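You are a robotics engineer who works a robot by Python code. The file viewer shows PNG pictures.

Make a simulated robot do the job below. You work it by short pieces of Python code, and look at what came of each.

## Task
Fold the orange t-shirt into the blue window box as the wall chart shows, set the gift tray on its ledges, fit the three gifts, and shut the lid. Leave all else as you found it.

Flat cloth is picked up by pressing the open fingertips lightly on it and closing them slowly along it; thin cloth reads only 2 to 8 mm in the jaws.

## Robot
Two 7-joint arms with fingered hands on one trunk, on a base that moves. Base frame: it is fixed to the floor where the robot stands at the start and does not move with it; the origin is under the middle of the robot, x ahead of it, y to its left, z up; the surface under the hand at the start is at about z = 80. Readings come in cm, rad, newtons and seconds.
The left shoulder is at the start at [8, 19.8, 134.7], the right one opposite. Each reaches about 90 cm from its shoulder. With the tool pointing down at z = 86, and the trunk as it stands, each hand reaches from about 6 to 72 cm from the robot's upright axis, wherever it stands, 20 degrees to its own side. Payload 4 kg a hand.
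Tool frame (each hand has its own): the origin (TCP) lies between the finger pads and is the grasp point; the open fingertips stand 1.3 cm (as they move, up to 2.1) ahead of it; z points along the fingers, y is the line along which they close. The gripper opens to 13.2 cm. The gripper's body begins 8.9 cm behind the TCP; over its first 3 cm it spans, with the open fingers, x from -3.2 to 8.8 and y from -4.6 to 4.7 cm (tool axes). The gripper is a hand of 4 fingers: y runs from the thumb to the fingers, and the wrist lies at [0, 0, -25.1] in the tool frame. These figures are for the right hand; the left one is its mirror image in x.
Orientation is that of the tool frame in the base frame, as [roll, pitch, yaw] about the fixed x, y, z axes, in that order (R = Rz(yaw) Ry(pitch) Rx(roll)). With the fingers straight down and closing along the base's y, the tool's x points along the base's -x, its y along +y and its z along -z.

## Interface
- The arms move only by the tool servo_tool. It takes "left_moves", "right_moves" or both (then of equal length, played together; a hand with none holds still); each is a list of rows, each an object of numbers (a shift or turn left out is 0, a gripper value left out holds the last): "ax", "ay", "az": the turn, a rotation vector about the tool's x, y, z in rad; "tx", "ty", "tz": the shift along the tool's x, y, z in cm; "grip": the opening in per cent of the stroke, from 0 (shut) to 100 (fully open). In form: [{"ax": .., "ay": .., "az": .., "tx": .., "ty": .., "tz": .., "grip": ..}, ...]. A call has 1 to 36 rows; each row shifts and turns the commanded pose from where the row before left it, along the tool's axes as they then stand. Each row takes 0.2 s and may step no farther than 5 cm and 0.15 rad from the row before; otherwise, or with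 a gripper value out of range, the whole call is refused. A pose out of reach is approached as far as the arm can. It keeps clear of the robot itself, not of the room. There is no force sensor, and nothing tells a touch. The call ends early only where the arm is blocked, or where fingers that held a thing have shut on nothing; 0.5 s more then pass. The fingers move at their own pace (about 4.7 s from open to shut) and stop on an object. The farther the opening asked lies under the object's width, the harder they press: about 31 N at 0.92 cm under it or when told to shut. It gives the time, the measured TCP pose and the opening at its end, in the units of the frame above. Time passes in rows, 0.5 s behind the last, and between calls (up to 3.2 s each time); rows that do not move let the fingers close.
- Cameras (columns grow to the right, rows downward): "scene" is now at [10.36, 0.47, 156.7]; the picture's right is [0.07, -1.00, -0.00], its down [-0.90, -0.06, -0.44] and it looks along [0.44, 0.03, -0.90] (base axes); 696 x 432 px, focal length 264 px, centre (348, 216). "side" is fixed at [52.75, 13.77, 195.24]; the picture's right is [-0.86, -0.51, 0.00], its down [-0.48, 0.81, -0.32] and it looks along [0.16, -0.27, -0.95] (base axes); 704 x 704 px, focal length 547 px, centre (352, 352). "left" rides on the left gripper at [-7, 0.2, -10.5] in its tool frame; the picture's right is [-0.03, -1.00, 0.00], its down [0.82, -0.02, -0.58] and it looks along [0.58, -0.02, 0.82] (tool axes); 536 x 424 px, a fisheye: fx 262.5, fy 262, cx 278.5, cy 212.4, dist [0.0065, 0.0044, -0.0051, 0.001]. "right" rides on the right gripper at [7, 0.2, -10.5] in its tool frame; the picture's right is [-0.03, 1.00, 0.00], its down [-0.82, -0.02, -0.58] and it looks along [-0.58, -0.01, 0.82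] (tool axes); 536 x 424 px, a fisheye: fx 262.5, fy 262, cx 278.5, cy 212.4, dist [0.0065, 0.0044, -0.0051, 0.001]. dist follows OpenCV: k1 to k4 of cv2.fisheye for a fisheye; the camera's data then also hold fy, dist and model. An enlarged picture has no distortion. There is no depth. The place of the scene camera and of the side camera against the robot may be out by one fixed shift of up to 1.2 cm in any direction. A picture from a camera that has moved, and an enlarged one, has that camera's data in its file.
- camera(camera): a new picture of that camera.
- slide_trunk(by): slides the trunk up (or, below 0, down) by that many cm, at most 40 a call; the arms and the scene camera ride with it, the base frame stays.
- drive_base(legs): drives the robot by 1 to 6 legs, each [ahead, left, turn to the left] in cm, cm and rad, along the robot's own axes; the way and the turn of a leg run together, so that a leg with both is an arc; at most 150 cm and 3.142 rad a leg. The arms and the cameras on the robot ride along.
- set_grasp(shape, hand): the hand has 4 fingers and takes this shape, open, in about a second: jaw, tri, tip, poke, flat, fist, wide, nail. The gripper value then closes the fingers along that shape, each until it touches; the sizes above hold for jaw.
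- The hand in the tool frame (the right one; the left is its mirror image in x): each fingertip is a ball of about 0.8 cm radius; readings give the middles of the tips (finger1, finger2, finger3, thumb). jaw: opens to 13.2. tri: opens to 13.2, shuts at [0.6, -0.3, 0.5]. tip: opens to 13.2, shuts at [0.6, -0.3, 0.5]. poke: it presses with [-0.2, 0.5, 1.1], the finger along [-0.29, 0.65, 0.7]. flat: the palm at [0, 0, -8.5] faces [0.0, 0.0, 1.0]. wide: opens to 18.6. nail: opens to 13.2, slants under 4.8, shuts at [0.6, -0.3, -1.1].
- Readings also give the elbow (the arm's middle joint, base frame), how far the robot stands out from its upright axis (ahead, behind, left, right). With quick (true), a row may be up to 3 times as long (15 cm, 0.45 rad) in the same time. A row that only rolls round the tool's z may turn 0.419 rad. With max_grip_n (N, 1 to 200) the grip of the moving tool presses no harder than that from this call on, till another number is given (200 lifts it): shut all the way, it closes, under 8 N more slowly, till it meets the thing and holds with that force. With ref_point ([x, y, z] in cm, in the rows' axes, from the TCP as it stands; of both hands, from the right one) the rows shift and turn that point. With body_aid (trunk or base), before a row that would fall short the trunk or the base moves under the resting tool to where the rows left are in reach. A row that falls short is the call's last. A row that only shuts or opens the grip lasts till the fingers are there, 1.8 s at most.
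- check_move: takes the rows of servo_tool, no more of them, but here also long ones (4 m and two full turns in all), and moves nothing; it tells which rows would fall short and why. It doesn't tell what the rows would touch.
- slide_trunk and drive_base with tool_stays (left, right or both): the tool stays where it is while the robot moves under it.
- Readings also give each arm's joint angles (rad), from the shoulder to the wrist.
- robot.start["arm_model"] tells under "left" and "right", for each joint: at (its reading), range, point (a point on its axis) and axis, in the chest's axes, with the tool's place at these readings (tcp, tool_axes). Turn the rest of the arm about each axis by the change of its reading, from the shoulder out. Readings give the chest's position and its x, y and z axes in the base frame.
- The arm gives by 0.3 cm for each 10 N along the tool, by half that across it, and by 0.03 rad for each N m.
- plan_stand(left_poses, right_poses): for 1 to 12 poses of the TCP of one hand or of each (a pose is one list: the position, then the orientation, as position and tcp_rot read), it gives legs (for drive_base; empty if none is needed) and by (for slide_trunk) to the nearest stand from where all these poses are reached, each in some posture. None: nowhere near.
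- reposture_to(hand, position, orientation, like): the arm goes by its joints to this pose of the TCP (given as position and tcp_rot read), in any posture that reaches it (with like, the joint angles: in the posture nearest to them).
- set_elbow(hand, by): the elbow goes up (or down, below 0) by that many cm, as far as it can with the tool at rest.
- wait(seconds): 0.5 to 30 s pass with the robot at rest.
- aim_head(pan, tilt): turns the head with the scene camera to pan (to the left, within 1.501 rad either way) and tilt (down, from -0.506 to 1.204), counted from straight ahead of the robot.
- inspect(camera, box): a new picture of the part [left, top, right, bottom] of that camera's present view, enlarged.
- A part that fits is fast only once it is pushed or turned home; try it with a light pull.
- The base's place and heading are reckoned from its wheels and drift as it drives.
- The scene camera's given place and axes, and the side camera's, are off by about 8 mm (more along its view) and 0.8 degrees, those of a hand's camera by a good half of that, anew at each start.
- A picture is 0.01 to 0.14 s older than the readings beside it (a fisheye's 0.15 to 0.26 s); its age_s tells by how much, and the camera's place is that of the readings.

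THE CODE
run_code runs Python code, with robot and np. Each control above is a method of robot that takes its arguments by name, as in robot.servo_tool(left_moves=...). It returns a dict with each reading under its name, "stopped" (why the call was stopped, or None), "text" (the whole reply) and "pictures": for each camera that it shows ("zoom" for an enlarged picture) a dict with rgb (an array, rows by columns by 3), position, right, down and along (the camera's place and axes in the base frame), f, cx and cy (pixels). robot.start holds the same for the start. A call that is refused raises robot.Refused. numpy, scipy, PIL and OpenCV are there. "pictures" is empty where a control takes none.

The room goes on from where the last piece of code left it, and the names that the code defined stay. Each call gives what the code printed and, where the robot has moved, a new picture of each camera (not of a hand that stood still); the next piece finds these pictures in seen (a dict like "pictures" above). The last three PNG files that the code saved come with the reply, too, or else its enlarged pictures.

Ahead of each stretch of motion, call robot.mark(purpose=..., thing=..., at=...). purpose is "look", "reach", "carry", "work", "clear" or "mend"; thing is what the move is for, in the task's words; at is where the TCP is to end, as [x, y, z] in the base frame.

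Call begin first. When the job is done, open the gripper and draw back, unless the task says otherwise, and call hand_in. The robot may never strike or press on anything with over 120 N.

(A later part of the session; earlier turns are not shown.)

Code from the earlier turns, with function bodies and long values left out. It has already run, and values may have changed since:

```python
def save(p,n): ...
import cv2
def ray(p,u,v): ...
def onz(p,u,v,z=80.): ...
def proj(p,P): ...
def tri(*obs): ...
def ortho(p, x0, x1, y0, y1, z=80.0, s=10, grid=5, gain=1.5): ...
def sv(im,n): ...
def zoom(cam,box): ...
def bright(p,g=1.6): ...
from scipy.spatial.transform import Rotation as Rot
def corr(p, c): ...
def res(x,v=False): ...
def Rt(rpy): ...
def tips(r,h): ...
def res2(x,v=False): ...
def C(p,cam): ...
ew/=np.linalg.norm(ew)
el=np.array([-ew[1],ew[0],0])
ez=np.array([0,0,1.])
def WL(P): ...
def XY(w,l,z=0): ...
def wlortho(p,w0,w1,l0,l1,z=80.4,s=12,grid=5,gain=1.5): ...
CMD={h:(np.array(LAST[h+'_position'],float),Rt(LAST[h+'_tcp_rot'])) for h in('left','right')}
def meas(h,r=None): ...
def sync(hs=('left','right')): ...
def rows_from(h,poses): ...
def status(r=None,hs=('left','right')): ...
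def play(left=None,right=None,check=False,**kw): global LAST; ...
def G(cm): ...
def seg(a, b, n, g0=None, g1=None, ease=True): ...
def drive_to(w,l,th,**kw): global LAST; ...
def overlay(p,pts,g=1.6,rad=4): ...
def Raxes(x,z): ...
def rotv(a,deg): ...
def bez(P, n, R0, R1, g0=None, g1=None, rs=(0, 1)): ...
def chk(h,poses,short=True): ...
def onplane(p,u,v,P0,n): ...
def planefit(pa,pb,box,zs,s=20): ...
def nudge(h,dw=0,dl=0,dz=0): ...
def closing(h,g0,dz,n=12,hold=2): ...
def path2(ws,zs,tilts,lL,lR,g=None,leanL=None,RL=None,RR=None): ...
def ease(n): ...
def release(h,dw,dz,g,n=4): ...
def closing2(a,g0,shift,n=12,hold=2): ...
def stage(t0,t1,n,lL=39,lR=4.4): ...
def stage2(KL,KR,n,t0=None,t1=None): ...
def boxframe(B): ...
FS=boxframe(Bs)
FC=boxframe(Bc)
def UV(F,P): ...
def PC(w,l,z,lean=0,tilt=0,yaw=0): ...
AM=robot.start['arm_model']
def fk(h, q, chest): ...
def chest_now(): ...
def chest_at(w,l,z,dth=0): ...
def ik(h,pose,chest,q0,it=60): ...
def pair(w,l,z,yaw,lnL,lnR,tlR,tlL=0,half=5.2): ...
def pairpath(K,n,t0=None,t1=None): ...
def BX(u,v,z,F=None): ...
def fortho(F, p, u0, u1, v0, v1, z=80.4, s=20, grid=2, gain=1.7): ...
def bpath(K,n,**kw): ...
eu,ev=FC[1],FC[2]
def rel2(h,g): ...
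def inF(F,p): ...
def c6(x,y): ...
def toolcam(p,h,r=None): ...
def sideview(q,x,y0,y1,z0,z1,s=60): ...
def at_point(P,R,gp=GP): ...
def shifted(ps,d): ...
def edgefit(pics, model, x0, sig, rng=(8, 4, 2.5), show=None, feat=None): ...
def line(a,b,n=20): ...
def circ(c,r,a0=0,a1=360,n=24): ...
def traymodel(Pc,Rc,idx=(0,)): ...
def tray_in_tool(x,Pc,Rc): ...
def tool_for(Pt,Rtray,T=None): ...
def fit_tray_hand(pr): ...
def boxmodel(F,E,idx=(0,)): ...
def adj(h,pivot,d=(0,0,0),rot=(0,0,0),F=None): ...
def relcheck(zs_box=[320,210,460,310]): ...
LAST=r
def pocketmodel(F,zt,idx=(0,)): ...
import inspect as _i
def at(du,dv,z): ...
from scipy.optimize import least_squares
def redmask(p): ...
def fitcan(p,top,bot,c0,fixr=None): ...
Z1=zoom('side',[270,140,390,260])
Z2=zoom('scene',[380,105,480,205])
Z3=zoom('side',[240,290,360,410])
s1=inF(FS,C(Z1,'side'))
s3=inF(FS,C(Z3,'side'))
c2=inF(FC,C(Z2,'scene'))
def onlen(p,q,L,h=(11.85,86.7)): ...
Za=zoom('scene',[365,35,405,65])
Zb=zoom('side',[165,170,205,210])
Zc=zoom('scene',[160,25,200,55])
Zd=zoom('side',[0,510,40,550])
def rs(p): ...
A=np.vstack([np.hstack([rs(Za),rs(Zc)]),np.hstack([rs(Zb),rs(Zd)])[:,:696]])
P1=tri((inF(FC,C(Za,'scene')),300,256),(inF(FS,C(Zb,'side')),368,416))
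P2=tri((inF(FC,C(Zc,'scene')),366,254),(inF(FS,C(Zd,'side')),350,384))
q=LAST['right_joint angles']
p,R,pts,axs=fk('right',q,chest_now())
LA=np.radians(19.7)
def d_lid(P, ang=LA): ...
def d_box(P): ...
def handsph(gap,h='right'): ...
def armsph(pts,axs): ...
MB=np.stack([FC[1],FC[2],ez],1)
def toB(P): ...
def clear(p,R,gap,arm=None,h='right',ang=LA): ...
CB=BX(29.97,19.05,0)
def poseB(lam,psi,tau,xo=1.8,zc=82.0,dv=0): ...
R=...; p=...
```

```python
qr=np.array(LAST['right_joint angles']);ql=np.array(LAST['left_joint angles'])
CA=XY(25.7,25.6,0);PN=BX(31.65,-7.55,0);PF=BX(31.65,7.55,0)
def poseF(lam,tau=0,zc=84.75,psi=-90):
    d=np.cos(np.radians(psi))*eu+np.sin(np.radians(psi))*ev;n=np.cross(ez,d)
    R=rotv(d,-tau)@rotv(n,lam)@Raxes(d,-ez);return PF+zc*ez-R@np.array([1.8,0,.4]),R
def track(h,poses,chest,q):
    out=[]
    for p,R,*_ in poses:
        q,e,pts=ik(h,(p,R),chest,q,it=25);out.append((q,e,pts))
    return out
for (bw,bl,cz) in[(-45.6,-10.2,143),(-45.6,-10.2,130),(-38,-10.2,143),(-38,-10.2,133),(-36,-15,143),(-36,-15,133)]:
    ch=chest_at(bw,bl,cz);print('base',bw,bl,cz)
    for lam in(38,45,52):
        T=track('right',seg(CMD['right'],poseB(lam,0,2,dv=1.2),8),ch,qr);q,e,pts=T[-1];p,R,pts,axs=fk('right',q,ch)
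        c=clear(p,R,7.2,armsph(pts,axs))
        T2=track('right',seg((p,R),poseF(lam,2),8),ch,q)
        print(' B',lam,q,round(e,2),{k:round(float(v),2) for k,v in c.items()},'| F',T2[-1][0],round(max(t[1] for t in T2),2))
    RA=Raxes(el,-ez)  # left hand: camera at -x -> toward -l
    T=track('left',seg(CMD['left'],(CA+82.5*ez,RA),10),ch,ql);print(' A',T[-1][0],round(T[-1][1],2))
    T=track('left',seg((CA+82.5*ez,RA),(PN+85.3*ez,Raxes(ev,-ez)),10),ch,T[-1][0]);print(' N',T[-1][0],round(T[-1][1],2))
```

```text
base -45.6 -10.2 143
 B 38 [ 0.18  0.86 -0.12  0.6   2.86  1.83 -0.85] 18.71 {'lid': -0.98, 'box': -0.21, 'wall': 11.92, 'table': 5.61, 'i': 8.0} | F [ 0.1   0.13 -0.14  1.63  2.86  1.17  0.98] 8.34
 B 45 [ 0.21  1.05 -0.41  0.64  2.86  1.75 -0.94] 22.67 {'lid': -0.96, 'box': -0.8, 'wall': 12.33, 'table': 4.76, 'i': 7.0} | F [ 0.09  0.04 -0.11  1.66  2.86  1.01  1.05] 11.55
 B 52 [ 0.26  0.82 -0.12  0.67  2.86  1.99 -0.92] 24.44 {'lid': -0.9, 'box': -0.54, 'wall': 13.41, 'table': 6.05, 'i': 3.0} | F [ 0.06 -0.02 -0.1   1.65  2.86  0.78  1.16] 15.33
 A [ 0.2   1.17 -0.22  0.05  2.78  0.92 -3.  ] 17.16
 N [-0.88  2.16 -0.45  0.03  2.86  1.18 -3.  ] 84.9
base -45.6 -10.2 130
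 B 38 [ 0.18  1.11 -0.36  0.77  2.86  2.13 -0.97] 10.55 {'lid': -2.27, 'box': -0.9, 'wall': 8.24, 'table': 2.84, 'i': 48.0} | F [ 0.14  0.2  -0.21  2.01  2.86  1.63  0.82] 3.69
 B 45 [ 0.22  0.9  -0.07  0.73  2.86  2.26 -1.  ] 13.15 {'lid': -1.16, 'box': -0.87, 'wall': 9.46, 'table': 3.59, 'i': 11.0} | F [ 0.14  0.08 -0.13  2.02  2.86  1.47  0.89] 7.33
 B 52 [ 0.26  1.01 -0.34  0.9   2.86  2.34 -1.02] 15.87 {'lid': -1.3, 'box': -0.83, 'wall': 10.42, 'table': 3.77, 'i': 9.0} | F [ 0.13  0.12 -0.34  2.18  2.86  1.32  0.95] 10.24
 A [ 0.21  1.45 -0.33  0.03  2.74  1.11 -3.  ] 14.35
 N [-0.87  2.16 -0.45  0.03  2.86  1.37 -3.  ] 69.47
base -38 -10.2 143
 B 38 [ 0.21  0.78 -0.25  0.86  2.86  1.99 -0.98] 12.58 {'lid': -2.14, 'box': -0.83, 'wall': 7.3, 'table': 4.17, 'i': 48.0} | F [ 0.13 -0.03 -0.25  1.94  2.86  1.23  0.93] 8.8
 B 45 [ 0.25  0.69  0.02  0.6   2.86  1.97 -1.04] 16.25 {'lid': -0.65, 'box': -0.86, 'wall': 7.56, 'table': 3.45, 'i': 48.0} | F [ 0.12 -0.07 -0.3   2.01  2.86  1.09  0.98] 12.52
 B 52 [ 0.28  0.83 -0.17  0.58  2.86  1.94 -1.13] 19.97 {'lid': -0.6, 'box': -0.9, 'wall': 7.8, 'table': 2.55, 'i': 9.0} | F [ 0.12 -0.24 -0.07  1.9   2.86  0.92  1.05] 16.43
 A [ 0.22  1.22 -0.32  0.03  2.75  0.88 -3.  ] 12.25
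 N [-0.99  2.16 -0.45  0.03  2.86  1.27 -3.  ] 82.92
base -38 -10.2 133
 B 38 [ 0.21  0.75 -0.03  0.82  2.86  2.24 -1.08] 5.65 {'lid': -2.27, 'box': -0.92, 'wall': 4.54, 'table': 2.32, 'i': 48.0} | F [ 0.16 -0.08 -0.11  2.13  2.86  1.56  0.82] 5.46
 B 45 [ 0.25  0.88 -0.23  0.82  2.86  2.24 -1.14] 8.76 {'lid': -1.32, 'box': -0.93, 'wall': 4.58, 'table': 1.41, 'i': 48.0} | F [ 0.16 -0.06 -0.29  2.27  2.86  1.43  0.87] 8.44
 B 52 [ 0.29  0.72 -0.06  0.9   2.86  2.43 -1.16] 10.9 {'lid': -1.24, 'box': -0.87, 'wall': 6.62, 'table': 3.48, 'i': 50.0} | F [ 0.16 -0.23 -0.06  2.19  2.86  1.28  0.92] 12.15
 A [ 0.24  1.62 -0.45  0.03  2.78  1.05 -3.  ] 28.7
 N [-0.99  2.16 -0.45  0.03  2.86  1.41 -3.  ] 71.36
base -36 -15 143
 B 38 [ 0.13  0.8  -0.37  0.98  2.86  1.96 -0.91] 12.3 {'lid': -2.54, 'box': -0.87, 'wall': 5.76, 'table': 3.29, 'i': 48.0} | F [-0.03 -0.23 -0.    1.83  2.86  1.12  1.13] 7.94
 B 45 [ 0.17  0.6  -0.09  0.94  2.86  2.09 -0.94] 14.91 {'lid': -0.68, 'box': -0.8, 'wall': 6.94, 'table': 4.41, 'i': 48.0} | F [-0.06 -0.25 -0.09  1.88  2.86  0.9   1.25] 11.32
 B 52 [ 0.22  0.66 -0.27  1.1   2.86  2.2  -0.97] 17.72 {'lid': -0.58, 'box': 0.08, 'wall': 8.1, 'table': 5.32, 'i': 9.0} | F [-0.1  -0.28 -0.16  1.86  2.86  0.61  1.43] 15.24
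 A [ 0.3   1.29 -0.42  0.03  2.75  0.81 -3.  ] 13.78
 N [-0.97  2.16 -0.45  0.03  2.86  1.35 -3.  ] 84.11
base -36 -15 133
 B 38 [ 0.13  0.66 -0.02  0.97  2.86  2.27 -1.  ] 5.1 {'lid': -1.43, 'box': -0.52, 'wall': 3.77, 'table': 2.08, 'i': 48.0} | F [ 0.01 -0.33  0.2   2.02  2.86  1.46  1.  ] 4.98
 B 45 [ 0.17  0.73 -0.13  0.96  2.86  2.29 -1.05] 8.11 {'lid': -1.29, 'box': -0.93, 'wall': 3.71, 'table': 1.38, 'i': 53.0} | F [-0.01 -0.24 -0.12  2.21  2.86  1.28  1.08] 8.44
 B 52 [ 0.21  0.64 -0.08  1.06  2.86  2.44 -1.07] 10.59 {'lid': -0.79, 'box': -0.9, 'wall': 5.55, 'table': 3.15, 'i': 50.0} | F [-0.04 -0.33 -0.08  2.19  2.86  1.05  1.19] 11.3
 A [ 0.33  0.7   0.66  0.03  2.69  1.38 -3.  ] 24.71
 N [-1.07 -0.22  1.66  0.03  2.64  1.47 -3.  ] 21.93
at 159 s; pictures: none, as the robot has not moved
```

```python
def solveall(h,pose,chest,phi,br=1):
    # phi: total pitch q2+q3+q4 fixed; returns q
    rg=np.array(AM[h]['range']);W=pose[0]-25.1*pose[1][:,2]
    q=np.array([0,.4,.3,phi-.7,2.4*br,2.*br,0.])
    def f1(x):
        qq=q.copy();qq[:3]=x;qq[3]=phi-x[1]-x[2];p,R,pts,axs=fk(h,qq,chest);return (p-25.1*R[:,2])-W
    s=least_squares(f1,[0,.2,.6]);q[:3]=s.x;q[3]=phi-s.x[1]-s.x[2];e1=np.linalg.norm(s.fun)
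    def f2(x):
        qq=q.copy();qq[4:6]=x;p,R,pts,axs=fk(h,qq,chest);return R[:,2]-pose[1][:,2]
    s=least_squares(f2,[2.4*br,2.*br],bounds=([-7,0 if br>0 else -np.pi],[7,np.pi if br>0 else 0]));q[4:6]=s.x;e2=np.linalg.norm(s.fun)
    p,R,pts,axs=fk(h,q,chest);q[6]=Rot.from_matrix(R.T@pose[1]).as_rotvec()[2]
    p,R,pts,axs=fk(h,q,chest)
    if np.linalg.norm(R-pose[1])>.3: q[6]*=-1;p,R,pts,axs=fk(h,q,chest)
    marg=np.minimum(q-rg[:,0],rg[:,1]-q).min()
    return q,e1+20*e2,marg,pts,axs
print(qr[1:4].sum(),solveall('right',meas('right'),chest_now(),qr[1:4].sum())[:3])
for (bw,bl,cz) in[(-38,-10.2,125),(-33,-10.2,125),(-33,-18,125),(-33,0,125)]:
    ch=chest_at(bw,bl,cz);print('base',bw,bl,cz)
    for lam in(38,45):
        for phi in(1.5,1.65,1.8,1.95):
            ps=poseB(lam,0,2,dv=1.2);q,e,m,pts,axs=solveall('right',ps,ch,phi)
            c=clear(*ps,7.2,armsph(pts,axs))
            print(' ',lam,phi,q,round(e,2),round(m,2),'elbow',toB(pts[3])[0],{k:round(float(v),1) for k,v in c.items()})
```

```text
1.631 (array([0.08, 0.08, 0.33, 1.22, 2.48, 1.99, 0.69]), np.float64(7.292019261690932e-05), np.float64(0.37762226272284494))
base -38 -10.2 125
  38 1.5 [ 0.21  0.78  0.33  0.39  2.98  2.2  -1.1 ] 0.0 -0.11 elbow [ 33.35  -7.16 108.94] {'lid': 0.6, 'box': 1.9, 'wall': 1.7, 'table': 0.8, 'i': 23.0}
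  38 1.65 [ 0.21  0.93 -0.21  0.93  2.86  2.42 -1.15] 0.81 0.01 elbow [ 32.92  -8.25 104.85] {'lid': 0.6, 'box': 1.9, 'wall': 2.3, 'table': 0.8, 'i': 23.0}
  38 1.8 [ 0.21  0.84 -0.21  1.17  2.68  2.68 -1.26] 3.85 0.18 elbow [ 32.18 -10.16 102.34] {'lid': 0.3, 'box': 1.9, 'wall': 3.2, 'table': 0.8, 'i': 67.0}
  38 1.95 [ 0.21  0.77 -0.21  1.39  2.29  3.14 -1.59] 8.14 -0.28 elbow [ 31.61 -11.64 100.69] {'lid': 0.4, 'box': 1.9, 'wall': 3.2, 'table': 0.8, 'i': 67.0}
  45 1.5 [ 0.25  1.02 -0.21  0.69  3.02  2.31 -1.17] 0.47 -0.15 elbow [ 34.57  -7.15 107.29] {'lid': 0.8, 'box': 1.8, 'wall': 1.7, 'table': 0.8, 'i': 23.0}
  45 1.65 [ 0.25  0.91 -0.21  0.96  2.9   2.52 -1.22] 2.65 -0.03 elbow [ 33.69  -9.18 104.1 ] {'lid': 0.8, 'box': 1.8, 'wall': 2.9, 'table': 0.8, 'i': 23.0}
  45 1.8 [ 0.25  0.82 -0.21  1.19  2.7   2.8  -1.34] 5.78 0.06 elbow [ 32.91 -10.97 101.82] {'lid': 0.8, 'box': 1.8, 'wall': 2.9, 'table': 0.8, 'i': 23.0}
  45 1.95 [ 0.25  0.75 -0.21  1.41  2.44  3.14 -1.54] 10.63 -0.28 elbow [ 32.32 -12.35 100.31] {'lid': 0.8, 'box': 1.8, 'wall': 2.9, 'table': 0.8, 'i': 23.0}
base -33 -10.2 125
  38 1.5 [ 0.23  0.39  0.93  0.18  2.96  2.22 -1.12] 0.0 -0.1 elbow [ 32.8   -6.94 108.94] {'lid': 0.6, 'box': 1.9, 'wall': 1.7, 'table': 0.8, 'i': 23.0}
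  38 1.65 [ 0.23  0.41  0.63  0.6   2.84  2.44 -1.18] 0.0 0.03 elbow [ 32.6   -7.43 104.37] {'lid': 0.5, 'box': 1.9, 'wall': 1.7, 'table': 0.8, 'i': 59.0}
  38 1.8 [ 0.23  0.74 -0.21  1.27  2.65  2.71 -1.31] 0.37 0.15 elbow [ 32.57  -7.5  100.04] {'lid': 0.5, 'box': 1.9, 'wall': 1.9, 'table': 0.8, 'i': 59.0}
  38 1.95 [ 0.23  0.68 -0.21  1.48  2.29  3.14 -1.61] 5.13 -0.28 elbow [31.95 -9.02 98.63] {'lid': 0.3, 'box': 1.9, 'wall': 3.2, 'table': 0.8, 'i': 67.0}
  45 1.5 [ 0.27  0.47  0.71  0.32  2.99  2.33 -1.2 ] 0.0 -0.13 elbow [ 34.1   -6.5  107.05] {'lid': 0.8, 'box': 1.8, 'wall': 1.4, 'table': 0.8, 'i': 23.0}
  45 1.65 [ 0.27  0.57  0.28  0.8   2.86  2.55 -1.26] 0.0 -0.0 elbow [ 33.88  -6.97 102.47] {'lid': 0.8, 'box': 1.8, 'wall': 1.4, 'table': 0.8, 'i': 23.0}
  45 1.8 [ 0.27  0.73 -0.21  1.28  2.64  2.86 -1.42] 2.4 -0.0 elbow [33.29 -8.27 99.66] {'lid': 0.8, 'box': 1.8, 'wall': 2.9, 'table': 0.8, 'i': 23.0}
  45 1.95 [ 0.27  0.67 -0.21  1.49  2.44  3.14 -1.56] 7.79 -0.28 elbow [32.65 -9.66 98.38] {'lid': 0.8, 'box': 1.8, 'wall': 2.9, 'table': 0.8, 'i': 23.0}
base -33 -18 125
  38 1.5 [ 0.09  0.31  1.04  0.15  3.07  2.09 -0.93] 0.0 -0.21 elbow [ 36.95  -8.3  108.94] {'lid': 0.6, 'box': 1.9, 'wall': 1.7, 'table': 0.8, 'i': 23.0}
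  38 1.65 [ 0.09  0.32  0.76  0.57  2.97  2.28 -0.95] 0.0 -0.11 elbow [ 36.83  -8.81 104.37] {'lid': 0.6, 'box': 1.9, 'wall': 1.7, 'table': 0.8, 'i': 23.0}
  38 1.8 [ 0.09  0.55  0.12  1.13  2.84  2.5  -1.01] 0.0 0.02 elbow [36.87 -8.65 99.76] {'lid': 0.6, 'box': 1.9, 'wall': 1.7, 'table': 0.8, 'i': 23.0}
  38 1.95 [ 0.09  0.65 -0.21  1.51  2.63  2.8  -1.16] 3.59 0.07 elbow [36.55 -9.94 98.09] {'lid': 0.6, 'box': 1.9, 'wall': 3.2, 'table': 0.8, 'i': 23.0}
  45 1.5 [ 0.13  0.36  0.87  0.27  3.13  2.18 -0.99] 0.0 -0.27 elbow [ 38.1   -8.01 107.05] {'lid': 0.8, 'box': 1.8, 'wall': 1.4, 'table': 0.8, 'i': 23.0}
  45 1.65 [ 0.13  0.42  0.5   0.73  3.03  2.36 -1.01] 0.0 -0.17 elbow [ 37.95  -8.51 102.47] {'lid': 0.8, 'box': 1.8, 'wall': 1.4, 'table': 0.8, 'i': 23.0}
  45 1.8 [ 0.13  0.69 -0.21  1.32  2.91  2.57 -1.05] 1.37 -0.05 elbow [37.75 -9.19 98.92] {'lid': 0.8, 'box': 1.8, 'wall': 2.2, 'table': 0.8, 'i': 23.0}
  45 1.95 [ 0.13  0.64 -0.21  1.53  2.7   2.87 -1.19] 5.46 -0.01 elbow [ 37.32 -10.64  97.73] {'lid': 0.8, 'box': 1.8, 'wall': 2.9, 'table': 0.8, 'i': 23.0}
base -33 0 125
  38 1.5 [ 0.41  0.62  0.59  0.29  2.8   2.39 -1.39] 0.0 0.06 elbow [ 28.11  -4.52 108.94] {'lid': -0.4, 'box': 1.9, 'wall': 1.7, 'table': 0.8, 'i': 59.0}
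  38 1.65 [ 0.41  0.73  0.14  0.78  2.62  2.66 -1.51] 0.0 0.2 elbow [ 27.83  -4.96 104.37] {'lid': -0.5, 'box': 1.9, 'wall': 1.7, 'table': 0.8, 'i': 59.0}
  38 1.8 [ 0.41  0.81 -0.21  1.2   2.21  3.14 -1.87] 3.17 -0.28 elbow [ 26.9   -6.43 101.58] {'lid': -0.3, 'box': 1.9, 'wall': 3.2, 'table': 0.8, 'i': 59.0}
  38 1.95 [ 0.41  0.74 -0.21  1.42  2.27  3.14 -1.75] 9.36 -0.28 elbow [ 26.04  -7.79 100.  ] {'lid': -0.6, 'box': 1.9, 'wall': 3.2, 'table': 0.8, 'i': 67.0}
  45 1.5 [ 0.44  0.81  0.16  0.53  2.78  2.54 -1.5 ] 0.0 0.08 elbow [ 29.67  -3.98 107.05] {'lid': 0.8, 'box': 1.8, 'wall': 1.4, 'table': 0.8, 'i': 23.0}
  45 1.65 [ 0.44  0.88 -0.21  0.98  2.53  2.89 -1.69] 1.69 -0.02 elbow [ 28.63  -5.49 103.54] {'lid': 0.8, 'box': 1.8, 'wall': 2.5, 'table': 0.8, 'i': 23.0}
  45 1.8 [ 0.44  0.8  -0.21  1.22  2.34  3.14 -1.83] 6.56 -0.28 elbow [ 27.49  -7.15 101.28] {'lid': 0.8, 'box': 1.8, 'wall': 2.9, 'table': 0.8, 'i': 23.0}
  45 1.95 [ 0.44  0.73 -0.21  1.43  2.42  3.14 -1.68] 12.49 -0.28 elbow [26.63 -8.4  99.83] {'lid': 0.8, 'box': 1.8, 'wall': 2.9, 'table': 0.8, 'i': 23.0}
at 159 s; pictures: none, as the robot has not moved
```

```python
I3=(np.zeros(3),np.eye(3))
def _geo(h):
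    p,R,pts,axs=fk(h,np.zeros(7),I3);return p,R,pts,axs
GEO={h:_geo(h) for h in('left','right')}
for h in GEO: print(h,GEO[h][2],GEO[h][3],GEO[h][0]-25.1*GEO[h][1][:,2])
def rot(a,t): return Rot.from_rotvec(np.array(a)*t).as_matrix()
def wrap(a): return (a+np.pi)%(2*np.pi)-np.pi
def arm_ik(h,pose,chest,phi,br=1):
    p0,R0,P,A=GEO[h];cp,cR=chest;Rl=cR.T@pose[1];W=cR.T@(pose[0]-cp)-25.1*Rl[:,2];W0=p0-25.1*R0[:,2]
    d=W-P[1];az=np.arctan2(d[1],d[0]);q1=az*A[0][2]/abs(A[0][2]);R1=rot(ez,az);d=R1.T@d
    Rp=rot(A[1],phi);E=d-Rp@(W0-P[3]);a=P[2]-P[1];b=P[3]-P[2]
    ang=lambda v:np.arctan2(v[0],-v[2]);la,lb,le=[np.hypot(v[0],v[2]) for v in(a,b,E)]
    c=(le**2-la**2-lb**2)/(2*la*lb)
    if abs(c)>1: return None
    g=np.arccos(c);q3=g-(ang(b)-ang(a));q2=ang(E)-np.arctan2(lb*np.sin(g),la+lb*np.cos(g))-ang(a);q4=phi-q2-q3
    Q=(R1@Rp).T@Rl;z=Q[:,2];a5=A[4];be=np.arccos(np.clip(z@a5,-1,1));s=np.sin(be/2)/np.sin(np.arccos(abs(A[5]@a5)))
    if s>1: return None
    q6=2*np.arcsin(s)*br;z6=rot(A[5],q6)@R0[:,2];f=lambda v:v-a5*(v@a5)
    q5=np.arctan2(np.cross(f(z6),f(z))@a5,f(z6)@f(z))
    if br>0 and q5<-1: q5+=2*np.pi
    if br<0 and q5>1: q5-=2*np.pi
    M=(rot(a5,q5)@rot(A[5],q6)).T@Q@R0.T;q7=Rot.from_matrix(M).as_rotvec()@A[6]
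    return np.array([q1,q2,q3,q4,q5,q6,q7])
print(arm_ik('right',meas('right'),chest_now(),qr[1:4].sum()),qr)
print(arm_ik('left',meas('left'),chest_now(),ql[1:4].sum()),ql)
RG=np.array(AM['right']['range'])
def best(h,pose,ch,br=1,phis=np.arange(.6,2.3,.025)):
    o=(-9,None)
    for phi in phis:
        q=arm_ik(h,pose,ch,phi,br)
        if q is None: continue
        m=np.minimum(q-RG[:,0],RG[:,1]-q).min()
        if m>o[0]: o=(m,q)
    return o
```

```text
left [[  7.84  19.77  10.02]
 [  7.85  19.77   0.02]
 [  7.87  19.77 -16.77]
 [ 11.49  19.77 -33.56]
 [  7.9   19.76 -43.33]
 [  7.92  19.76 -64.08]
 [  7.93  19.74 -71.08]] [[-0.    0.    1.  ]
 [-0.   -1.    0.  ]
 [-0.   -1.    0.  ]
 [-0.   -1.    0.  ]
 [-0.    0.    1.  ]
 [-0.   -0.87  0.5 ]
 [-0.    0.    1.  ]] [  7.92  19.74 -64.12]
right [[  7.84 -19.73  10.03]
 [  7.85 -19.73   0.03]
 [  7.87 -19.73 -16.77]
 [ 11.5  -19.74 -33.56]
 [  7.9  -19.74 -43.33]
 [  7.93 -19.75 -64.08]
 [  7.95 -19.74 -71.08]] [[ 0.   -0.   -1.  ]
 [ 0.   -1.    0.  ]
 [ 0.   -1.    0.  ]
 [ 0.   -1.    0.  ]
 [ 0.   -0.   -1.  ]
 [ 0.   -0.87 -0.5 ]
 [ 0.   -0.   -1.  ]] [  7.93 -19.75 -64.11]
[0.08 0.09 0.32 1.22 2.48 1.99 0.69] [0.07 0.07 0.35 1.21 2.48 1.99 0.69]
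[ 0.23 -0.05  1.09  0.82  2.46  2.05 -2.28] [ 0.23 -0.06  1.1   0.82  2.6   1.78 -2.15]
at 159 s; pictures: none, as the robot has not moved
```

```python
src=_i.getsource(arm_ik).replace("np.clip(z@a5,-1,1)","np.clip(z@R0[:,2],-1,1)");exec(src)
print(arm_ik('left',meas('left'),chest_now(),ql[1:4].sum()),ql)
RA=Raxes(el,-ez)
def mm(o): return (round(float(o[0]),2), None if o[1] is None else round(float(o[1][1:4].sum()),2))
for bw in(-38,-34,-31):
  for bl in(-12,-4,4):
    for cz in(120,126,132):
        ch=chest_at(bw,bl,cz)
        print(bw,bl,cz,'B',[mm(best('right',poseB(lam,psi,2,dv=1.2),ch)) for lam,psi in((35,0),(38,0),(42,0),(36,6))],'F',[mm(best('right',poseF(37,2,psi=psi),ch)) for psi in(-100,-115)])
```

```text
[ 0.23 -0.05  1.09  0.82  2.6   1.78 -2.15] [ 0.23 -0.06  1.1   0.82  2.6   1.78 -2.15]
-38 -12 120 B [(0.16, 1.8), (0.1, 1.78), (0.02, 1.73), (0.17, 1.73)] F [(0.35, 2.28), (0.59, 2.28)]
-38 -12 126 B [(-0.02, 1.63), (-0.08, 1.58), (-0.17, 1.5), (-0.03, 1.53)] F [(0.26, 2.15), (0.49, 2.13)]
-38 -12 132 B [(-0.23, 1.33), (-9.0, None), (-9.0, None), (-9.0, None)] F [(0.14, 1.95), (0.4, 1.95)]
-38 -4 120 B [(0.22, 1.73), (0.15, 1.68), (0.06, 1.6), (0.2, 1.63)] F [(0.2, 2.28), (0.41, 2.28)]
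-38 -4 126 B [(-0.01, 1.5), (-0.1, 1.4), (-9.0, None), (-9.0, None)] F [(0.11, 2.15), (0.33, 2.15)]
-38 -4 132 B [(-9.0, None), (-9.0, None), (-9.0, None), (-9.0, None)] F [(-0.01, 1.95), (0.21, 1.95)]
-38 4 120 B [(0.07, 1.48), (-9.0, None), (-9.0, None), (-9.0, None)] F [(0.11, 2.28), (0.27, 2.28)]
-38 4 126 B [(-9.0, None), (-9.0, None), (-9.0, None), (-9.0, None)] F [(0.0, 2.13), (0.18, 2.15)]
-38 4 132 B [(-9.0, None), (-9.0, None), (-9.0, None), (-9.0, None)] F [(-0.12, 1.93), (0.06, 1.95)]
-34 -12 120 B [(0.2, 1.83), (0.16, 1.83), (0.14, 1.8), (0.21, 1.75)] F [(0.34, 2.28), (0.57, 2.23)]
-34 -12 126 B [(0.11, 1.75), (0.06, 1.73), (-0.01, 1.68), (0.15, 1.7)] F [(0.24, 2.13), (0.47, 2.08)]
-34 -12 132 B [(-0.07, 1.55), (-0.11, 1.53), (-0.19, 1.45), (-0.04, 1.5)] F [(0.13, 1.93), (0.4, 1.93)]
-34 -4 120 B [(0.21, 1.73), (0.2, 1.7), (0.16, 1.68), (0.23, 1.65)] F [(0.18, 2.28), (0.4, 2.28)]
-34 -4 126 B [(0.21, 1.7), (0.15, 1.65), (0.09, 1.6), (0.22, 1.63)] F [(0.09, 2.15), (0.29, 2.13)]
-34 -4 132 B [(-0.02, 1.48), (-0.07, 1.43), (-0.18, 1.28), (-0.02, 1.38)] F [(-0.04, 1.93), (0.18, 1.93)]
-34 4 120 B [(0.26, 1.63), (0.23, 1.6), (0.21, 1.55), (0.23, 1.58)] F [(0.09, 2.28), (0.24, 2.28)]
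-34 4 126 B [(0.17, 1.55), (0.1, 1.48), (-9.0, None), (0.16, 1.45)] F [(-0.01, 2.15), (0.15, 2.15)]
-34 4 132 B [(-9.0, None), (-9.0, None), (-9.0, None), (-9.0, None)] F [(-0.13, 1.95), (0.03, 1.95)]
-31 -12 120 B [(0.19, 1.83), (0.17, 1.8), (0.12, 1.78), (0.2, 1.73)] F [(0.34, 2.28), (0.46, 2.23)]
-31 -12 126 B [(0.19, 1.83), (0.17, 1.8), (0.09, 1.75), (0.2, 1.73)] F [(0.22, 2.1), (0.46, 2.03)]
-31 -12 132 B [(0.02, 1.65), (-0.04, 1.6), (-0.1, 1.55), (0.05, 1.6)] F [(0.11, 1.9), (0.39, 1.88)]
-31 -4 120 B [(0.23, 1.7), (0.2, 1.68), (0.18, 1.65), (0.21, 1.65)] F [(0.16, 2.28), (0.38, 2.28)]
-31 -4 126 B [(0.23, 1.7), (0.2, 1.68), (0.18, 1.65), (0.25, 1.63)] F [(0.07, 2.15), (0.26, 2.1)]
-31 -4 132 B [(0.09, 1.58), (0.06, 1.55), (-0.01, 1.48), (0.12, 1.53)] F [(-0.06, 1.93), (0.15, 1.9)]
-31 4 120 B [(0.21, 1.63), (0.2, 1.6), (0.17, 1.55), (0.15, 1.6)] F [(0.07, 2.28), (0.21, 2.28)]
-31 4 126 B [(0.26, 1.6), (0.25, 1.58), (0.21, 1.53), (0.27, 1.53)] F [(-0.02, 2.15), (0.12, 2.15)]
-31 4 132 B [(0.09, 1.45), (0.03, 1.38), (-9.0, None), (0.08, 1.35)] F [(-0.15, 1.95), (-0.01, 1.93)]
at 159 s; pictures: none, as the robot has not moved
```

```python
ch=chest_at(-35,-9,120.5)
def full(h,ps,gap,ch,phi=None):
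    if phi is None: m,q=best(h,ps,ch)
    else: q=arm_ik(h,ps,ch,phi);m=np.minimum(q-RG[:,0],RG[:,1]-q).min()
    p,R,pts,axs=fk(h,q,ch);a=axs.copy()
    if h=='left': a[4]*=-1
    A=armsph(pts,a);A[-1,3]=5.3;A=np.vstack([A,[*pts[3],6.5]])
    c=clear(ps[0],ps[1],gap,A,h);return m,q,c,pts
for lam,psi,tau,dv in[(38,0,2,1.2),(40,0,2,1.2),(40,0,3,1.2),(40,3,2,1.2),(42,0,2,1.2),(40,-3,4,1.2),(40,0,1.5,1.5),(40,0,3,.8)]:
    gap=4.2+2*dv+.8;o=[]
    for s in(0,3,6,9):
        p,R=poseB(lam,psi,tau,zc=82.1,dv=dv);m,q,c,pts=full('right',(p+s*eu,R),gap,ch);o.append((round(float(m),2),round(float(c['lid']),1),round(float(c['wall']),1)))
    print(lam,psi,tau,dv,o)
for th in(55,70,90):
    Rk=rotv(ez,th)@Raxes(-ew,-ez);m,q,c,pts=full('left',(CA+82.5*ez,Rk),6,ch);print('A',th,m,q,c['wall'])
m,q,c,pts=full('left',(PN+85.3*ez,Raxes(-ev,-ez)),3,ch);print('N',m,q,WL(pts[3]))
for phi in(1.6,1.8,2.0): m,q,c,pts=full('right',poseF(40,2,psi=-110),4.4,ch,phi);print('F',m,q,WL(pts[3]),WL(pts[5]))
p,R=CMD['left'];print('left park',best('left',(p+10.6*ew+1.2*el,R),ch))
```

```text
38 0 2 1.2 [(0.18, 0.4, 2.2), (0.19, 0.8, 1.7), (0.2, 0.9, 1.3), (0.21, 1.5, 0.8)]
40 0 2 1.2 [(0.15, 0.6, 2.1), (0.17, 0.9, 1.6), (0.19, 0.9, 1.2), (0.18, 1.6, 0.7)]
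40 0 3 1.2 [(0.17, 0.8, 1.8), (0.18, 1.0, 1.3), (0.18, 1.0, 0.8), (0.17, 1.7, 0.3)]
40 3 2 1.2 [(0.17, 0.7, 1.3), (0.19, 0.9, 0.9), (0.19, 0.9, 0.4), (0.18, 1.7, -0.1)]
42 0 2 1.2 [(0.15, 0.7, 2.0), (0.15, 0.9, 1.5), (0.16, 0.9, 1.1), (0.12, 1.7, 0.6)]
40 -3 4 1.2 [(0.16, 0.7, 2.2), (0.17, 1.0, 1.7), (0.17, 1.0, 1.2), (0.17, 1.6, 0.8)]
40 0 1.5 1.5 [(0.17, 0.8, 2.0), (0.17, 1.1, 1.5), (0.17, 1.1, 1.1), (0.16, 1.7, 0.6)]
40 0 3 0.8 [(0.16, 0.4, 2.1), (0.19, 0.7, 1.7), (0.18, 0.7, 1.2), (0.21, 1.5, 0.7)]
A 55 0.5437551285914209 [ 0.28  0.43  0.81  0.58  2.3   2.31 -1.73] 1.9563331251395382
A 70 0.5437551285914212 [ 0.28  0.43  0.81  0.58  2.3   2.31 -1.47] 2.471682061073092
A 90 0.5437551285914209 [ 0.28  0.43  0.81  0.58  2.3   2.31 -1.12] 2.80416666666667
N 0.45349411363298864 [-1.08  0.23  1.16  0.49  2.23  2.4  -1.24] [-16.92  -7.68 104.63]
F -0.49472623921600034 [ 0.04 -1.65  2.08  1.16  2.77  1.06  1.47] [-33.21 -28.45 108.1 ] [ -2.63 -29.81 105.42]
F -0.1472769264439875 [ 0.04 -1.3   1.7   1.4   2.7   1.3   1.38] [-33.13 -28.46 101.96] [ -2.63 -29.81 105.41]
F 0.1994863385221094 [ 0.04 -0.95  1.27  1.68  2.61  1.55  1.27] [-31.84 -28.51  95.95] [ -2.62 -29.81 105.41]
left park (np.float64(0.23615024546976682), array([ 0.23,  0.21,  1.42,  0.65,  2.22,  2.44, -2.53]))
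at 159 s; pictures: none, as the robot has not moved
```

```python
p0,R0=CMD['right']
Rs=poseB(12,0,0)[1];ps=BX(43.2,6.5,91.0)-1.6*eu
ps=BX(42.0,6.5,91.0)
print(best('right',(ps,Rs),chest_now()),best('right',(ps+10.6*ew+1.2*el,Rs),chest_at(-35,-9,143)),best('right',(ps+10.6*ew+1.2*el,Rs),chest_at(-35,-9,120.5)))
print(UV(FC,ps+10.6*ew+1.2*el),clear(ps+10.6*ew+1.2*el,Rs,7.4))
up=p0+3.6*ez
path=[(p0,R0,G(3.0)),(p0+.8*ez,R0,G(3.0)),(p0+2.1*ez,R0,G(3.0)),(up,R0,G(3.0))]+bez([up,up+3.2*ez,ps+1.5*ez-4*eu-2*ev,ps],15,R0,Rs,G(3.0),G(7.4))
print([round(float(clear(p,R,g*.132)['box']),1) for p,R,g in path[4:]]);print([round(float(clear(p,R,g*.132)['lid']),1) for p,R,g in path[4:]])
r=play(right=path,check=True)
if 'every row' in r['text']:
    robot.mark(purpose='clear',thing='green gift',at=[float(x) for x in up]);play(right=path[:4]);status(hs=('right',))
    robot.mark(purpose='reach',thing='red gift behind the lid',at=[float(x) for x in ps]);play(right=path[4:]);status()
```

```text
(np.float64(0.22687904869899755), array([ 0.33,  0.61,  0.1 ,  0.86,  2.64,  2.06, -1.17])) (np.float64(0.22990547731832223), array([ 0.33,  0.62,  0.08,  0.87,  2.63,  2.06, -1.17])) (np.float64(0.2212280939662914), array([ 0.33,  0.44,  1.17,  0.26,  2.29,  2.59, -1.47]))
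[42.47 17.16 91.  ] {'lid': np.float64(2.4764980332517528), 'box': np.float64(4.653422690006581), 'wall': np.float64(4.526807628670038), 'table': np.float64(9.24549840253847), 'i': 50}
[1.4, 1.8, 2.2, 2.6, 2.9, 3.2, 3.6, 3.8, 3.8, 3.8, 4.1, 4.1, 4.0, 4.1, 4.3]
[9.3, 9.1, 8.8, 8.4, 7.9, 7.1, 6.3, 5.4, 4.6, 3.9, 3.4, 3.1, 2.9, 2.8, 2.8]
every row is in reach
right fingertips at the last pose, as now bent (base frame): [[85.7, -50.8, 90.4], [84.4, -47.6, 91.2], [86.9, -46.5, 91.1], [88.4, -49.7, 90.3]]
t 161.1 stopped None chest z 143.05
right wlz [  4.64 -33.01  89.09] err [-0.05  0.02  0.11] rot err [ 0.04 -0.17 -0.02] gap 3.02 tipz [88.52 88.51 88.54 88.62] q [0.075, 0.03, 0.442, 1.264, 2.4, 2.145, 0.604]
t 164.5 stopped None chest z 143.05
left wlz [ 16.03  21.86 102.49] err [ 0.01 -0.06  0.09] rot err [-0.    0.   -0.11] gap 6.41 tipz [102.71 101.32 101.33 102.74] q [0.23, -0.063, 1.098, 0.822, 2.599, 1.78, -2.15]
right wlz [ 12.86 -42.51  91.04] err [-0.   -0.16  0.04] rot err [ 0.01  0.22 -0.05] gap 7.27 tipz [90.16 90.98 90.87 90.2 ] q [0.335, 0.527, 0.337, 0.675, 2.662, 2.007, -1.15]
at 165 s; pictures: scene, right, side
```

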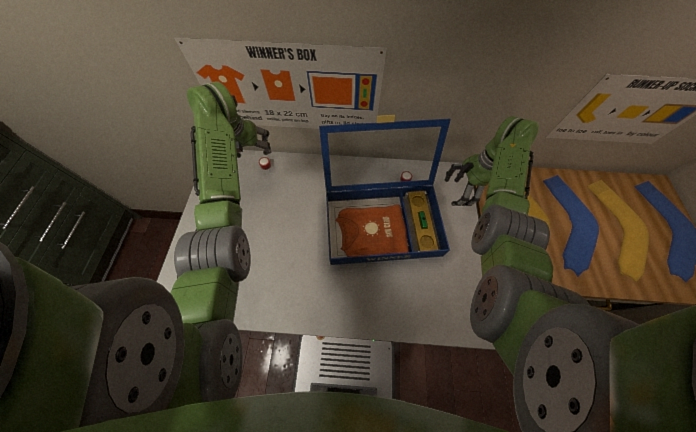

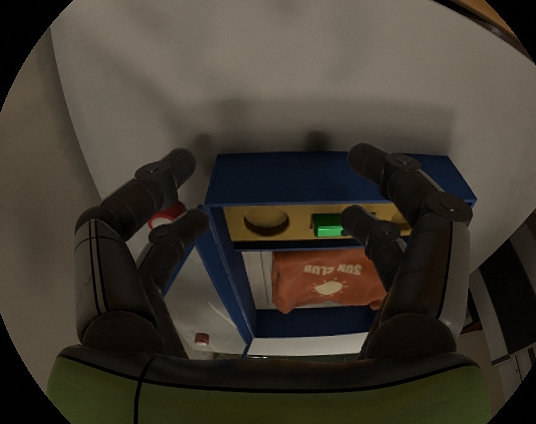

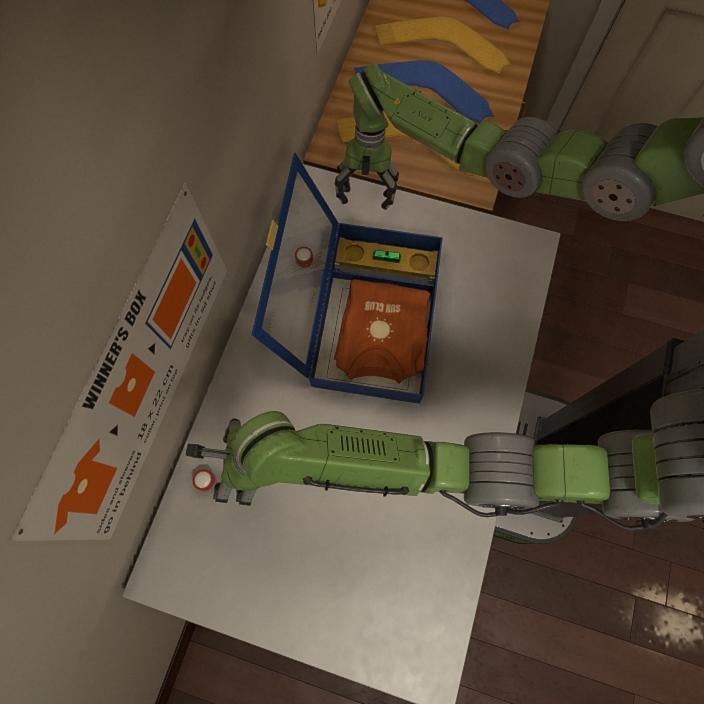

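```python
Sref=robot.camera(camera='scene')['pictures']['scene'];Zref=zoom('scene',[305,105,465,275])
tgt=CMD['right'][0]+10.5*ew
robot.mark(purpose='reach',thing='red gifts',at=[float(x) for x in tgt])
r=robot.drive_base(legs=[[10.5,0,0]]);LAST=r;sync();status();print(r['robot x, y, heading'],WL([*r['robot x, y, heading'][:2],0]))
if not r['stopped']:
    r=robot.slide_trunk(by=-22,tool_stays='both');LAST=r;status();print(r['text'])
```

```text
t 166.5 stopped None chest z 143.05
left wlz [ 27.11  22.04 102.41] err [0. 0. 0.] rot err [0. 0. 0.] gap 6.41 tipz [102.63 101.25 101.24 102.65] q [0.23, -0.065, 1.1, 0.824, 2.599, 1.78, -2.15]
right wlz [ 24.01 -42.3   90.96] err [0. 0. 0.] rot err [0. 0. 0.] gap 7.27 tipz [90.08 90.9  90.79 90.13] q [0.335, 0.522, 0.34, 0.681, 2.66, 2.009, -1.148]
[33.02, -28.19, 0.234] [-34.54 -10.41   0.  ]
t 170.1 stopped None chest z 137.92
left wlz [ 26.93  22.08 102.68] err [-0.18  0.04  0.27] rot err [-0.05 -0.15 -0.04] gap 6.41 tipz [102.9  101.51 101.52 102.93] q [0.23, -0.031, 1.155, 0.862, 2.512, 1.96, -2.238]
right wlz [ 23.82 -42.29  91.18] err [-0.19  0.    0.22] rot err [ 0.04 -0.1  -0.02] gap 7.27 tipz [90.29 91.11 91.02 90.35] q [0.335, 0.485, 0.403, 0.82, 2.512, 2.267, -1.269]
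t: 170.1
left_position: [85.58, 17.32, 102.68]
left_tcp_rot: [3.142, 0.379, -2.707]
left_finger_gap: 6.41
left_shape: jaw
left_fingertips: [[-1.75, 3.95, 0.46], [1.81, 4.06, 0.54], [1.82, -3.91, 0.53], [-1.81, -4.02, 0.45]]
left_joint angles: [0.23, -0.031, 1.155, 0.862, 2.512, 1.96, -2.238]
left_elbow: [50.5, 0.2, 117.1]
right_position: [97.06, -46.1, 91.18]
right_tcp_rot: [3.14, 0.209, -1.19]
right_finger_gap: 7.27
right_shape: jaw
right_fingertips: [[1.76, 4.47, 0.54], [-1.83, 4.43, 0.47], [-1.8, -4.55, 0.54], [1.73, -4.51, 0.47]]
right_joint angles: [0.335, 0.485, 0.403, 0.82, 2.512, 2.267, -1.269]
right_elbow: [68.2, -47.8, 115.3]
right hand out of reach, approached as far as the arm can: row 1
trunk travel left (down, up): [-78.9, 5.1]
robot x, y, heading: [33.0, -28.2, 0.234]
stands out: [66.0, 28.0, 39.0, 44.0]
chest position: [33.21, -28.02, 137.92]
chest axes: [[0.9732, 0.2301, -0.0029], [-0.2301, 0.9732, 0.0002], [0.0028, 0.0004, 1.0]]
head pan, tilt: [0.068, 1.114]
at 170 s; pictures: scene, right, left, side, 343_zoom.png
```

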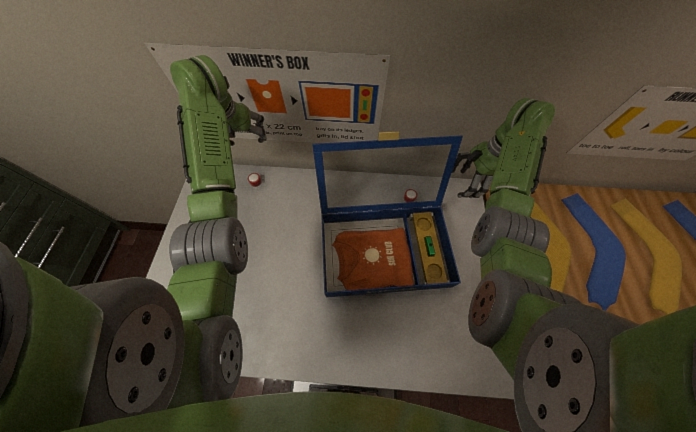

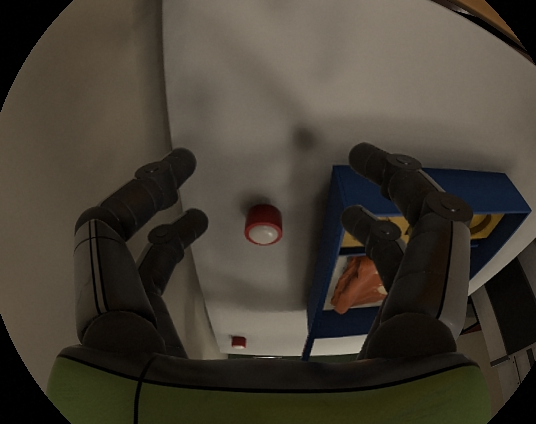

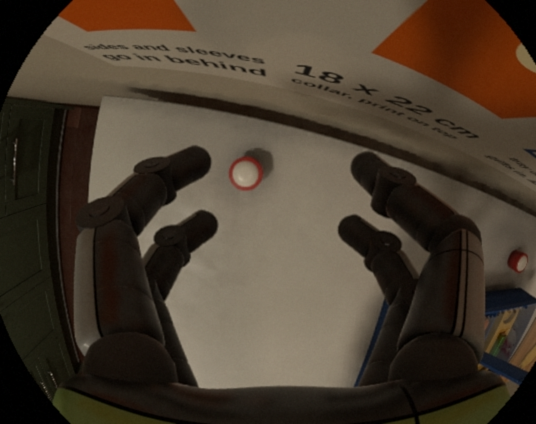

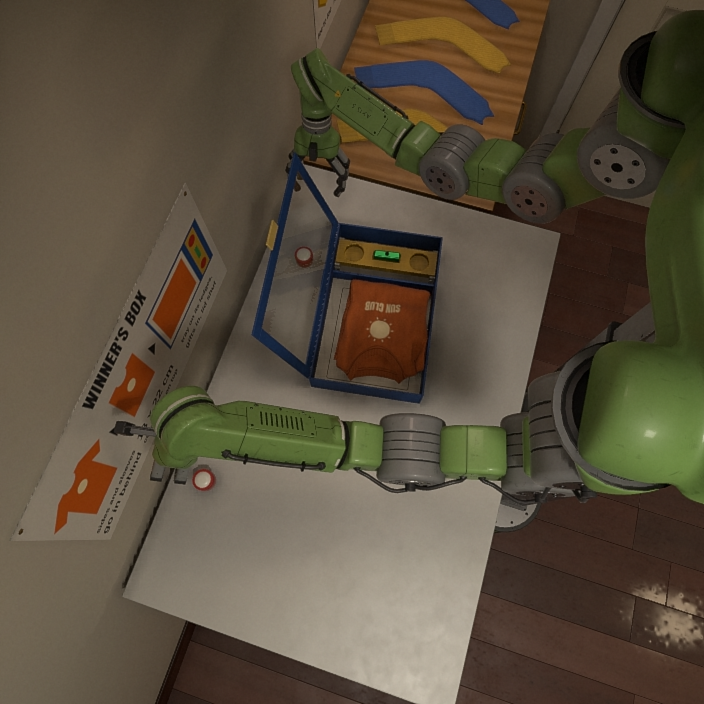

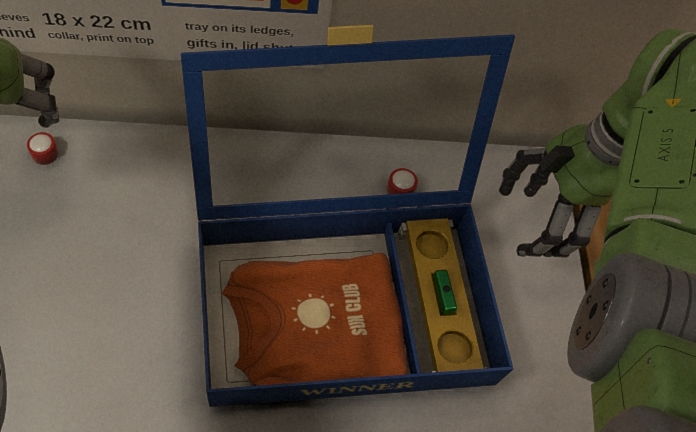

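```python
sync()
Zb1=zoom('right',[230,150,370,290]);sv(bright(Zb1,2.2),'a.png')
Za1=zoom('left',[206,133,286,213]);sv(bright(Za1,1.5),'b.png')
Zb2=zoom('right',[420,130,536,246]);sv(bright(Zb2,2.4),'c.png')
c=C(Zb1,'right')
print(proj(c,[BX(37.1,11.85,80.06),BX(37.1,11.85,86.65),CB+82.6*ez]))
```

```text
[[381.35  63.42]
 [426.39 246.8 ]
 [127.1  308.7 ]]
at 170 s; pictures: a.png, b.png, c.png
```

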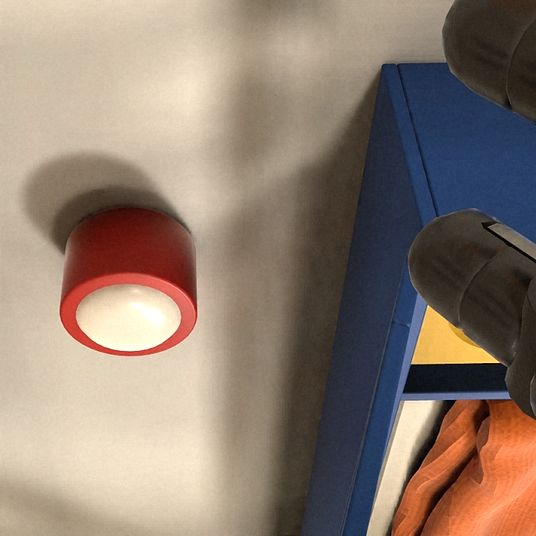

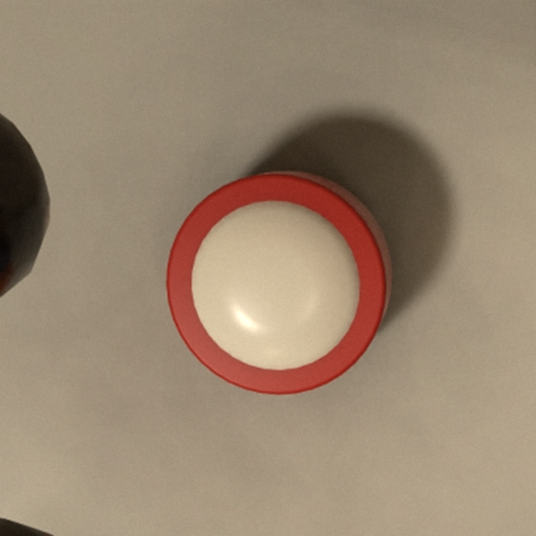

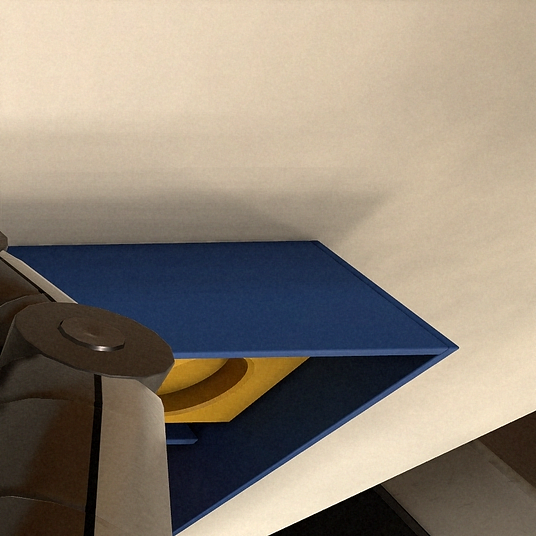

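```python
c=inF(FC,C(Zb1,'right'));c2=inF(FC,C(Zb2,'right'))
print('back right bottom',onz(c,382,64,80.06),'front right bottom',onz(c2,317,240,80.06),'front right top',onz(c2,459,347,86.65))
xB,e=fitcan(c,[(60,313),(128,273),(197,314),(130,356)],[(130,207),(85,218),(175,219)],onz(c,128,313,82.6));print('B',xB,e)
a=C(Za1,'left');xA,e=fitcan(a,[(166,284),(276,174),(387,283),(277,394)],[(392,275),(340,187),(290,171)],onz(a,276,284,82.6));print('A',xA,e,WL([xA[0],xA[1],0]),WL(onz(a,276.5,284,82.6)))
print('B top centre',onz(c,128.5,313,82.6))
print('TCP',UV(FC,CMD['right'][0]))
ch=chest_now()
for lam in(20,26,30,34,40):
    R=poseB(lam,0,1.5)[1];ps=(BX(38.5,20,86),R);print(lam,best('right',ps,ch),[arm_ik('right',ps,ch,phi) for phi in (1.6,)])
```

```text
back right bottom [37.08 11.83 80.06] front right bottom [ 36.96 -11.94  80.06] front right top [ 37.   -11.87  86.65]
B [29.75 19.02  2.09  2.68] 0.018434896313586968
A [83.43 20.71  2.14  2.04] 0.014072171133859612 [25.6  25.87  0.  ] [25.69 25.83 82.6 ]
B top centre [29.75 19.02 82.6 ]
TCP [43.66 17.33 91.18]
20 (np.float64(0.08463331788659856), array([ 0.28,  0.82, -0.11,  0.76,  2.78,  2.02, -1.1 ])) [None]
26 (np.float64(-0.05949178182610426), array([ 0.32,  0.9 , -0.01,  0.44,  2.92,  1.9 , -1.13])) [None]
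30 (-9, None) [None]
34 (-9, None) [None]
40 (-9, None) [None]
at 170 s; pictures: none, as the robot has not moved
```

```python
p,R=CMD['right']
r=robot.check_move(right_moves=rows_from('right',[(p+k*ez,R,None) for k in(2,4,6,8,10,12,14,16)]));print(r['text'])
for lam in(20,30):
  R2=poseB(lam,0,1)[1];p2=BX(40.5,19,86.5)
  r=robot.check_move(right_moves=rows_from('right',[(p2+k*ez,R2,None) for k in(0,4,8,12,16)]));print(lam,r['text'])
# whole way with the trunk 16 lower, emulated as the tool 16 higher
pB,RB=poseB(40,0,2,zc=82.1,dv=1.3)
path=seg((p,R),(pB+16*ez+8*eu,RB),12)+seg((pB+16*ez+8*eu,RB),(pB+16*ez,RB),4)
r=robot.check_move(right_moves=rows_from('right',path));print(r['text'])
```

```text
every row is in reach
right fingertips at the last pose, as now bent (base frame): [[93.5, -49.3, 106.4], [92.2, -46.1, 107.1], [100.6, -42.7, 107.1], [101.9, -46.0, 106.4]]
20 every row is in reach
right fingertips at the last pose, as now bent (base frame): [[93.8, -45.6, 101.5], [92.5, -42.5, 102.8], [100.9, -39.1, 102.6], [102.1, -42.3, 101.4]]
30 right hand would fall short: row 1 (row 1: joint 5 at its end (1 is at the shoulder); short by 0.9 cm and 0.052 rad; another posture of the arm reaches the last pose; with body_aid the robot looks for a place from which the rows are in reach)
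right fingertips at the last pose, as now bent (base frame): [[93.7, -45.4, 101.3], [92.5, -42.5, 103.1], [100.9, -39.2, 102.9], [102.0, -42.1, 101.1]]
every row is in reach
right fingertips at the last pose, as now bent (base frame): [[90.5, -33.9, 98.2], [89.5, -31.3, 100.5], [97.9, -28.0, 100.2], [98.8, -30.5, 97.9]]
at 170 s; pictures: scene, side
```

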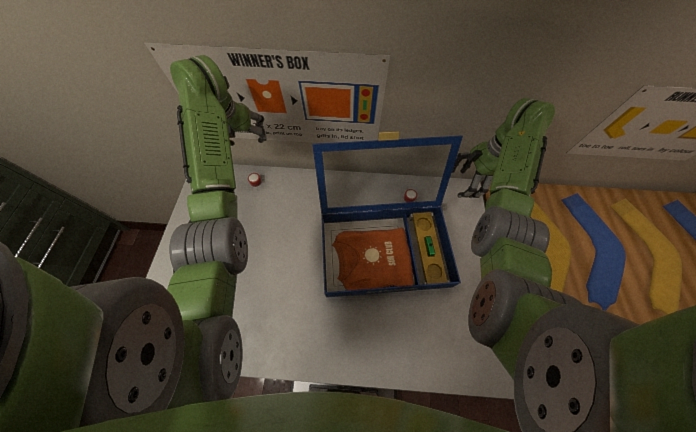

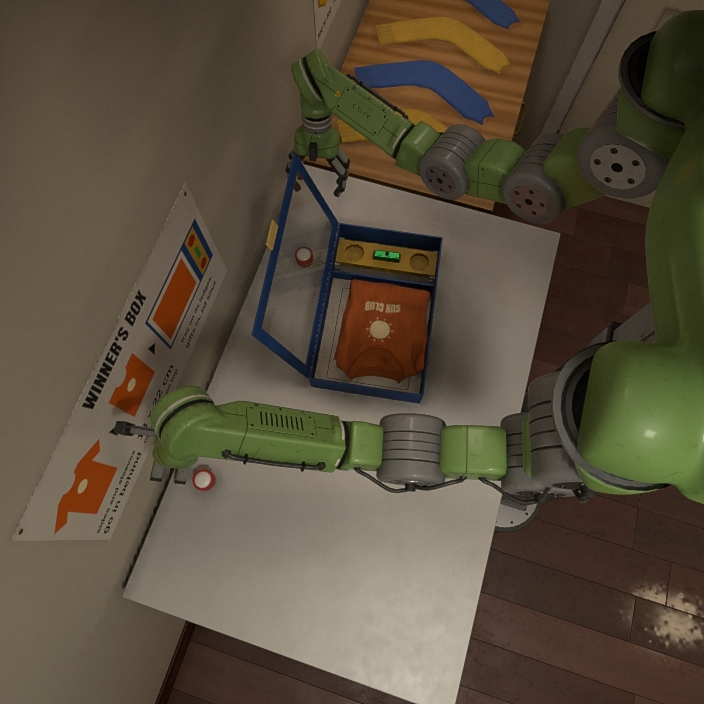

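```python
robot.mark(purpose='reach',thing='red gifts',at=[float(x) for x in CMD['left'][0]-15.5*ez])
r=robot.slide_trunk(by=-15.5,tool_stays='right');LAST=r;status();print([l for l in r['text'].split('\n') if 'reach' in l or 'elbow' in l or 'short' in l]);sync()
```

```text
t 173.4 stopped None chest z 131.98
left wlz [26.93 22.04 95.18] err [ 0.   -0.04 -7.5 ] rot err [0. 0. 0.] gap 6.41 tipz [95.4  94.01 94.02 95.43] q [0.23, -0.014, 1.059, 0.932, 2.517, 1.948, -2.231]
right wlz [ 23.83 -42.3   91.33] err [ 0.01 -0.    0.15] rot err [0. 0. 0.] gap 7.27 tipz [90.44 91.26 91.17 90.5 ] q [0.335, 0.469, 0.518, 0.873, 2.316, 2.552, -1.443]
['left_elbow: [50.5, 0.2, 109.9]', 'right_elbow: [68.6, -47.9, 110.8]', 'right hand out of reach, approached as far as the arm can: row 1']
at 173 s; pictures: scene, left, side
```

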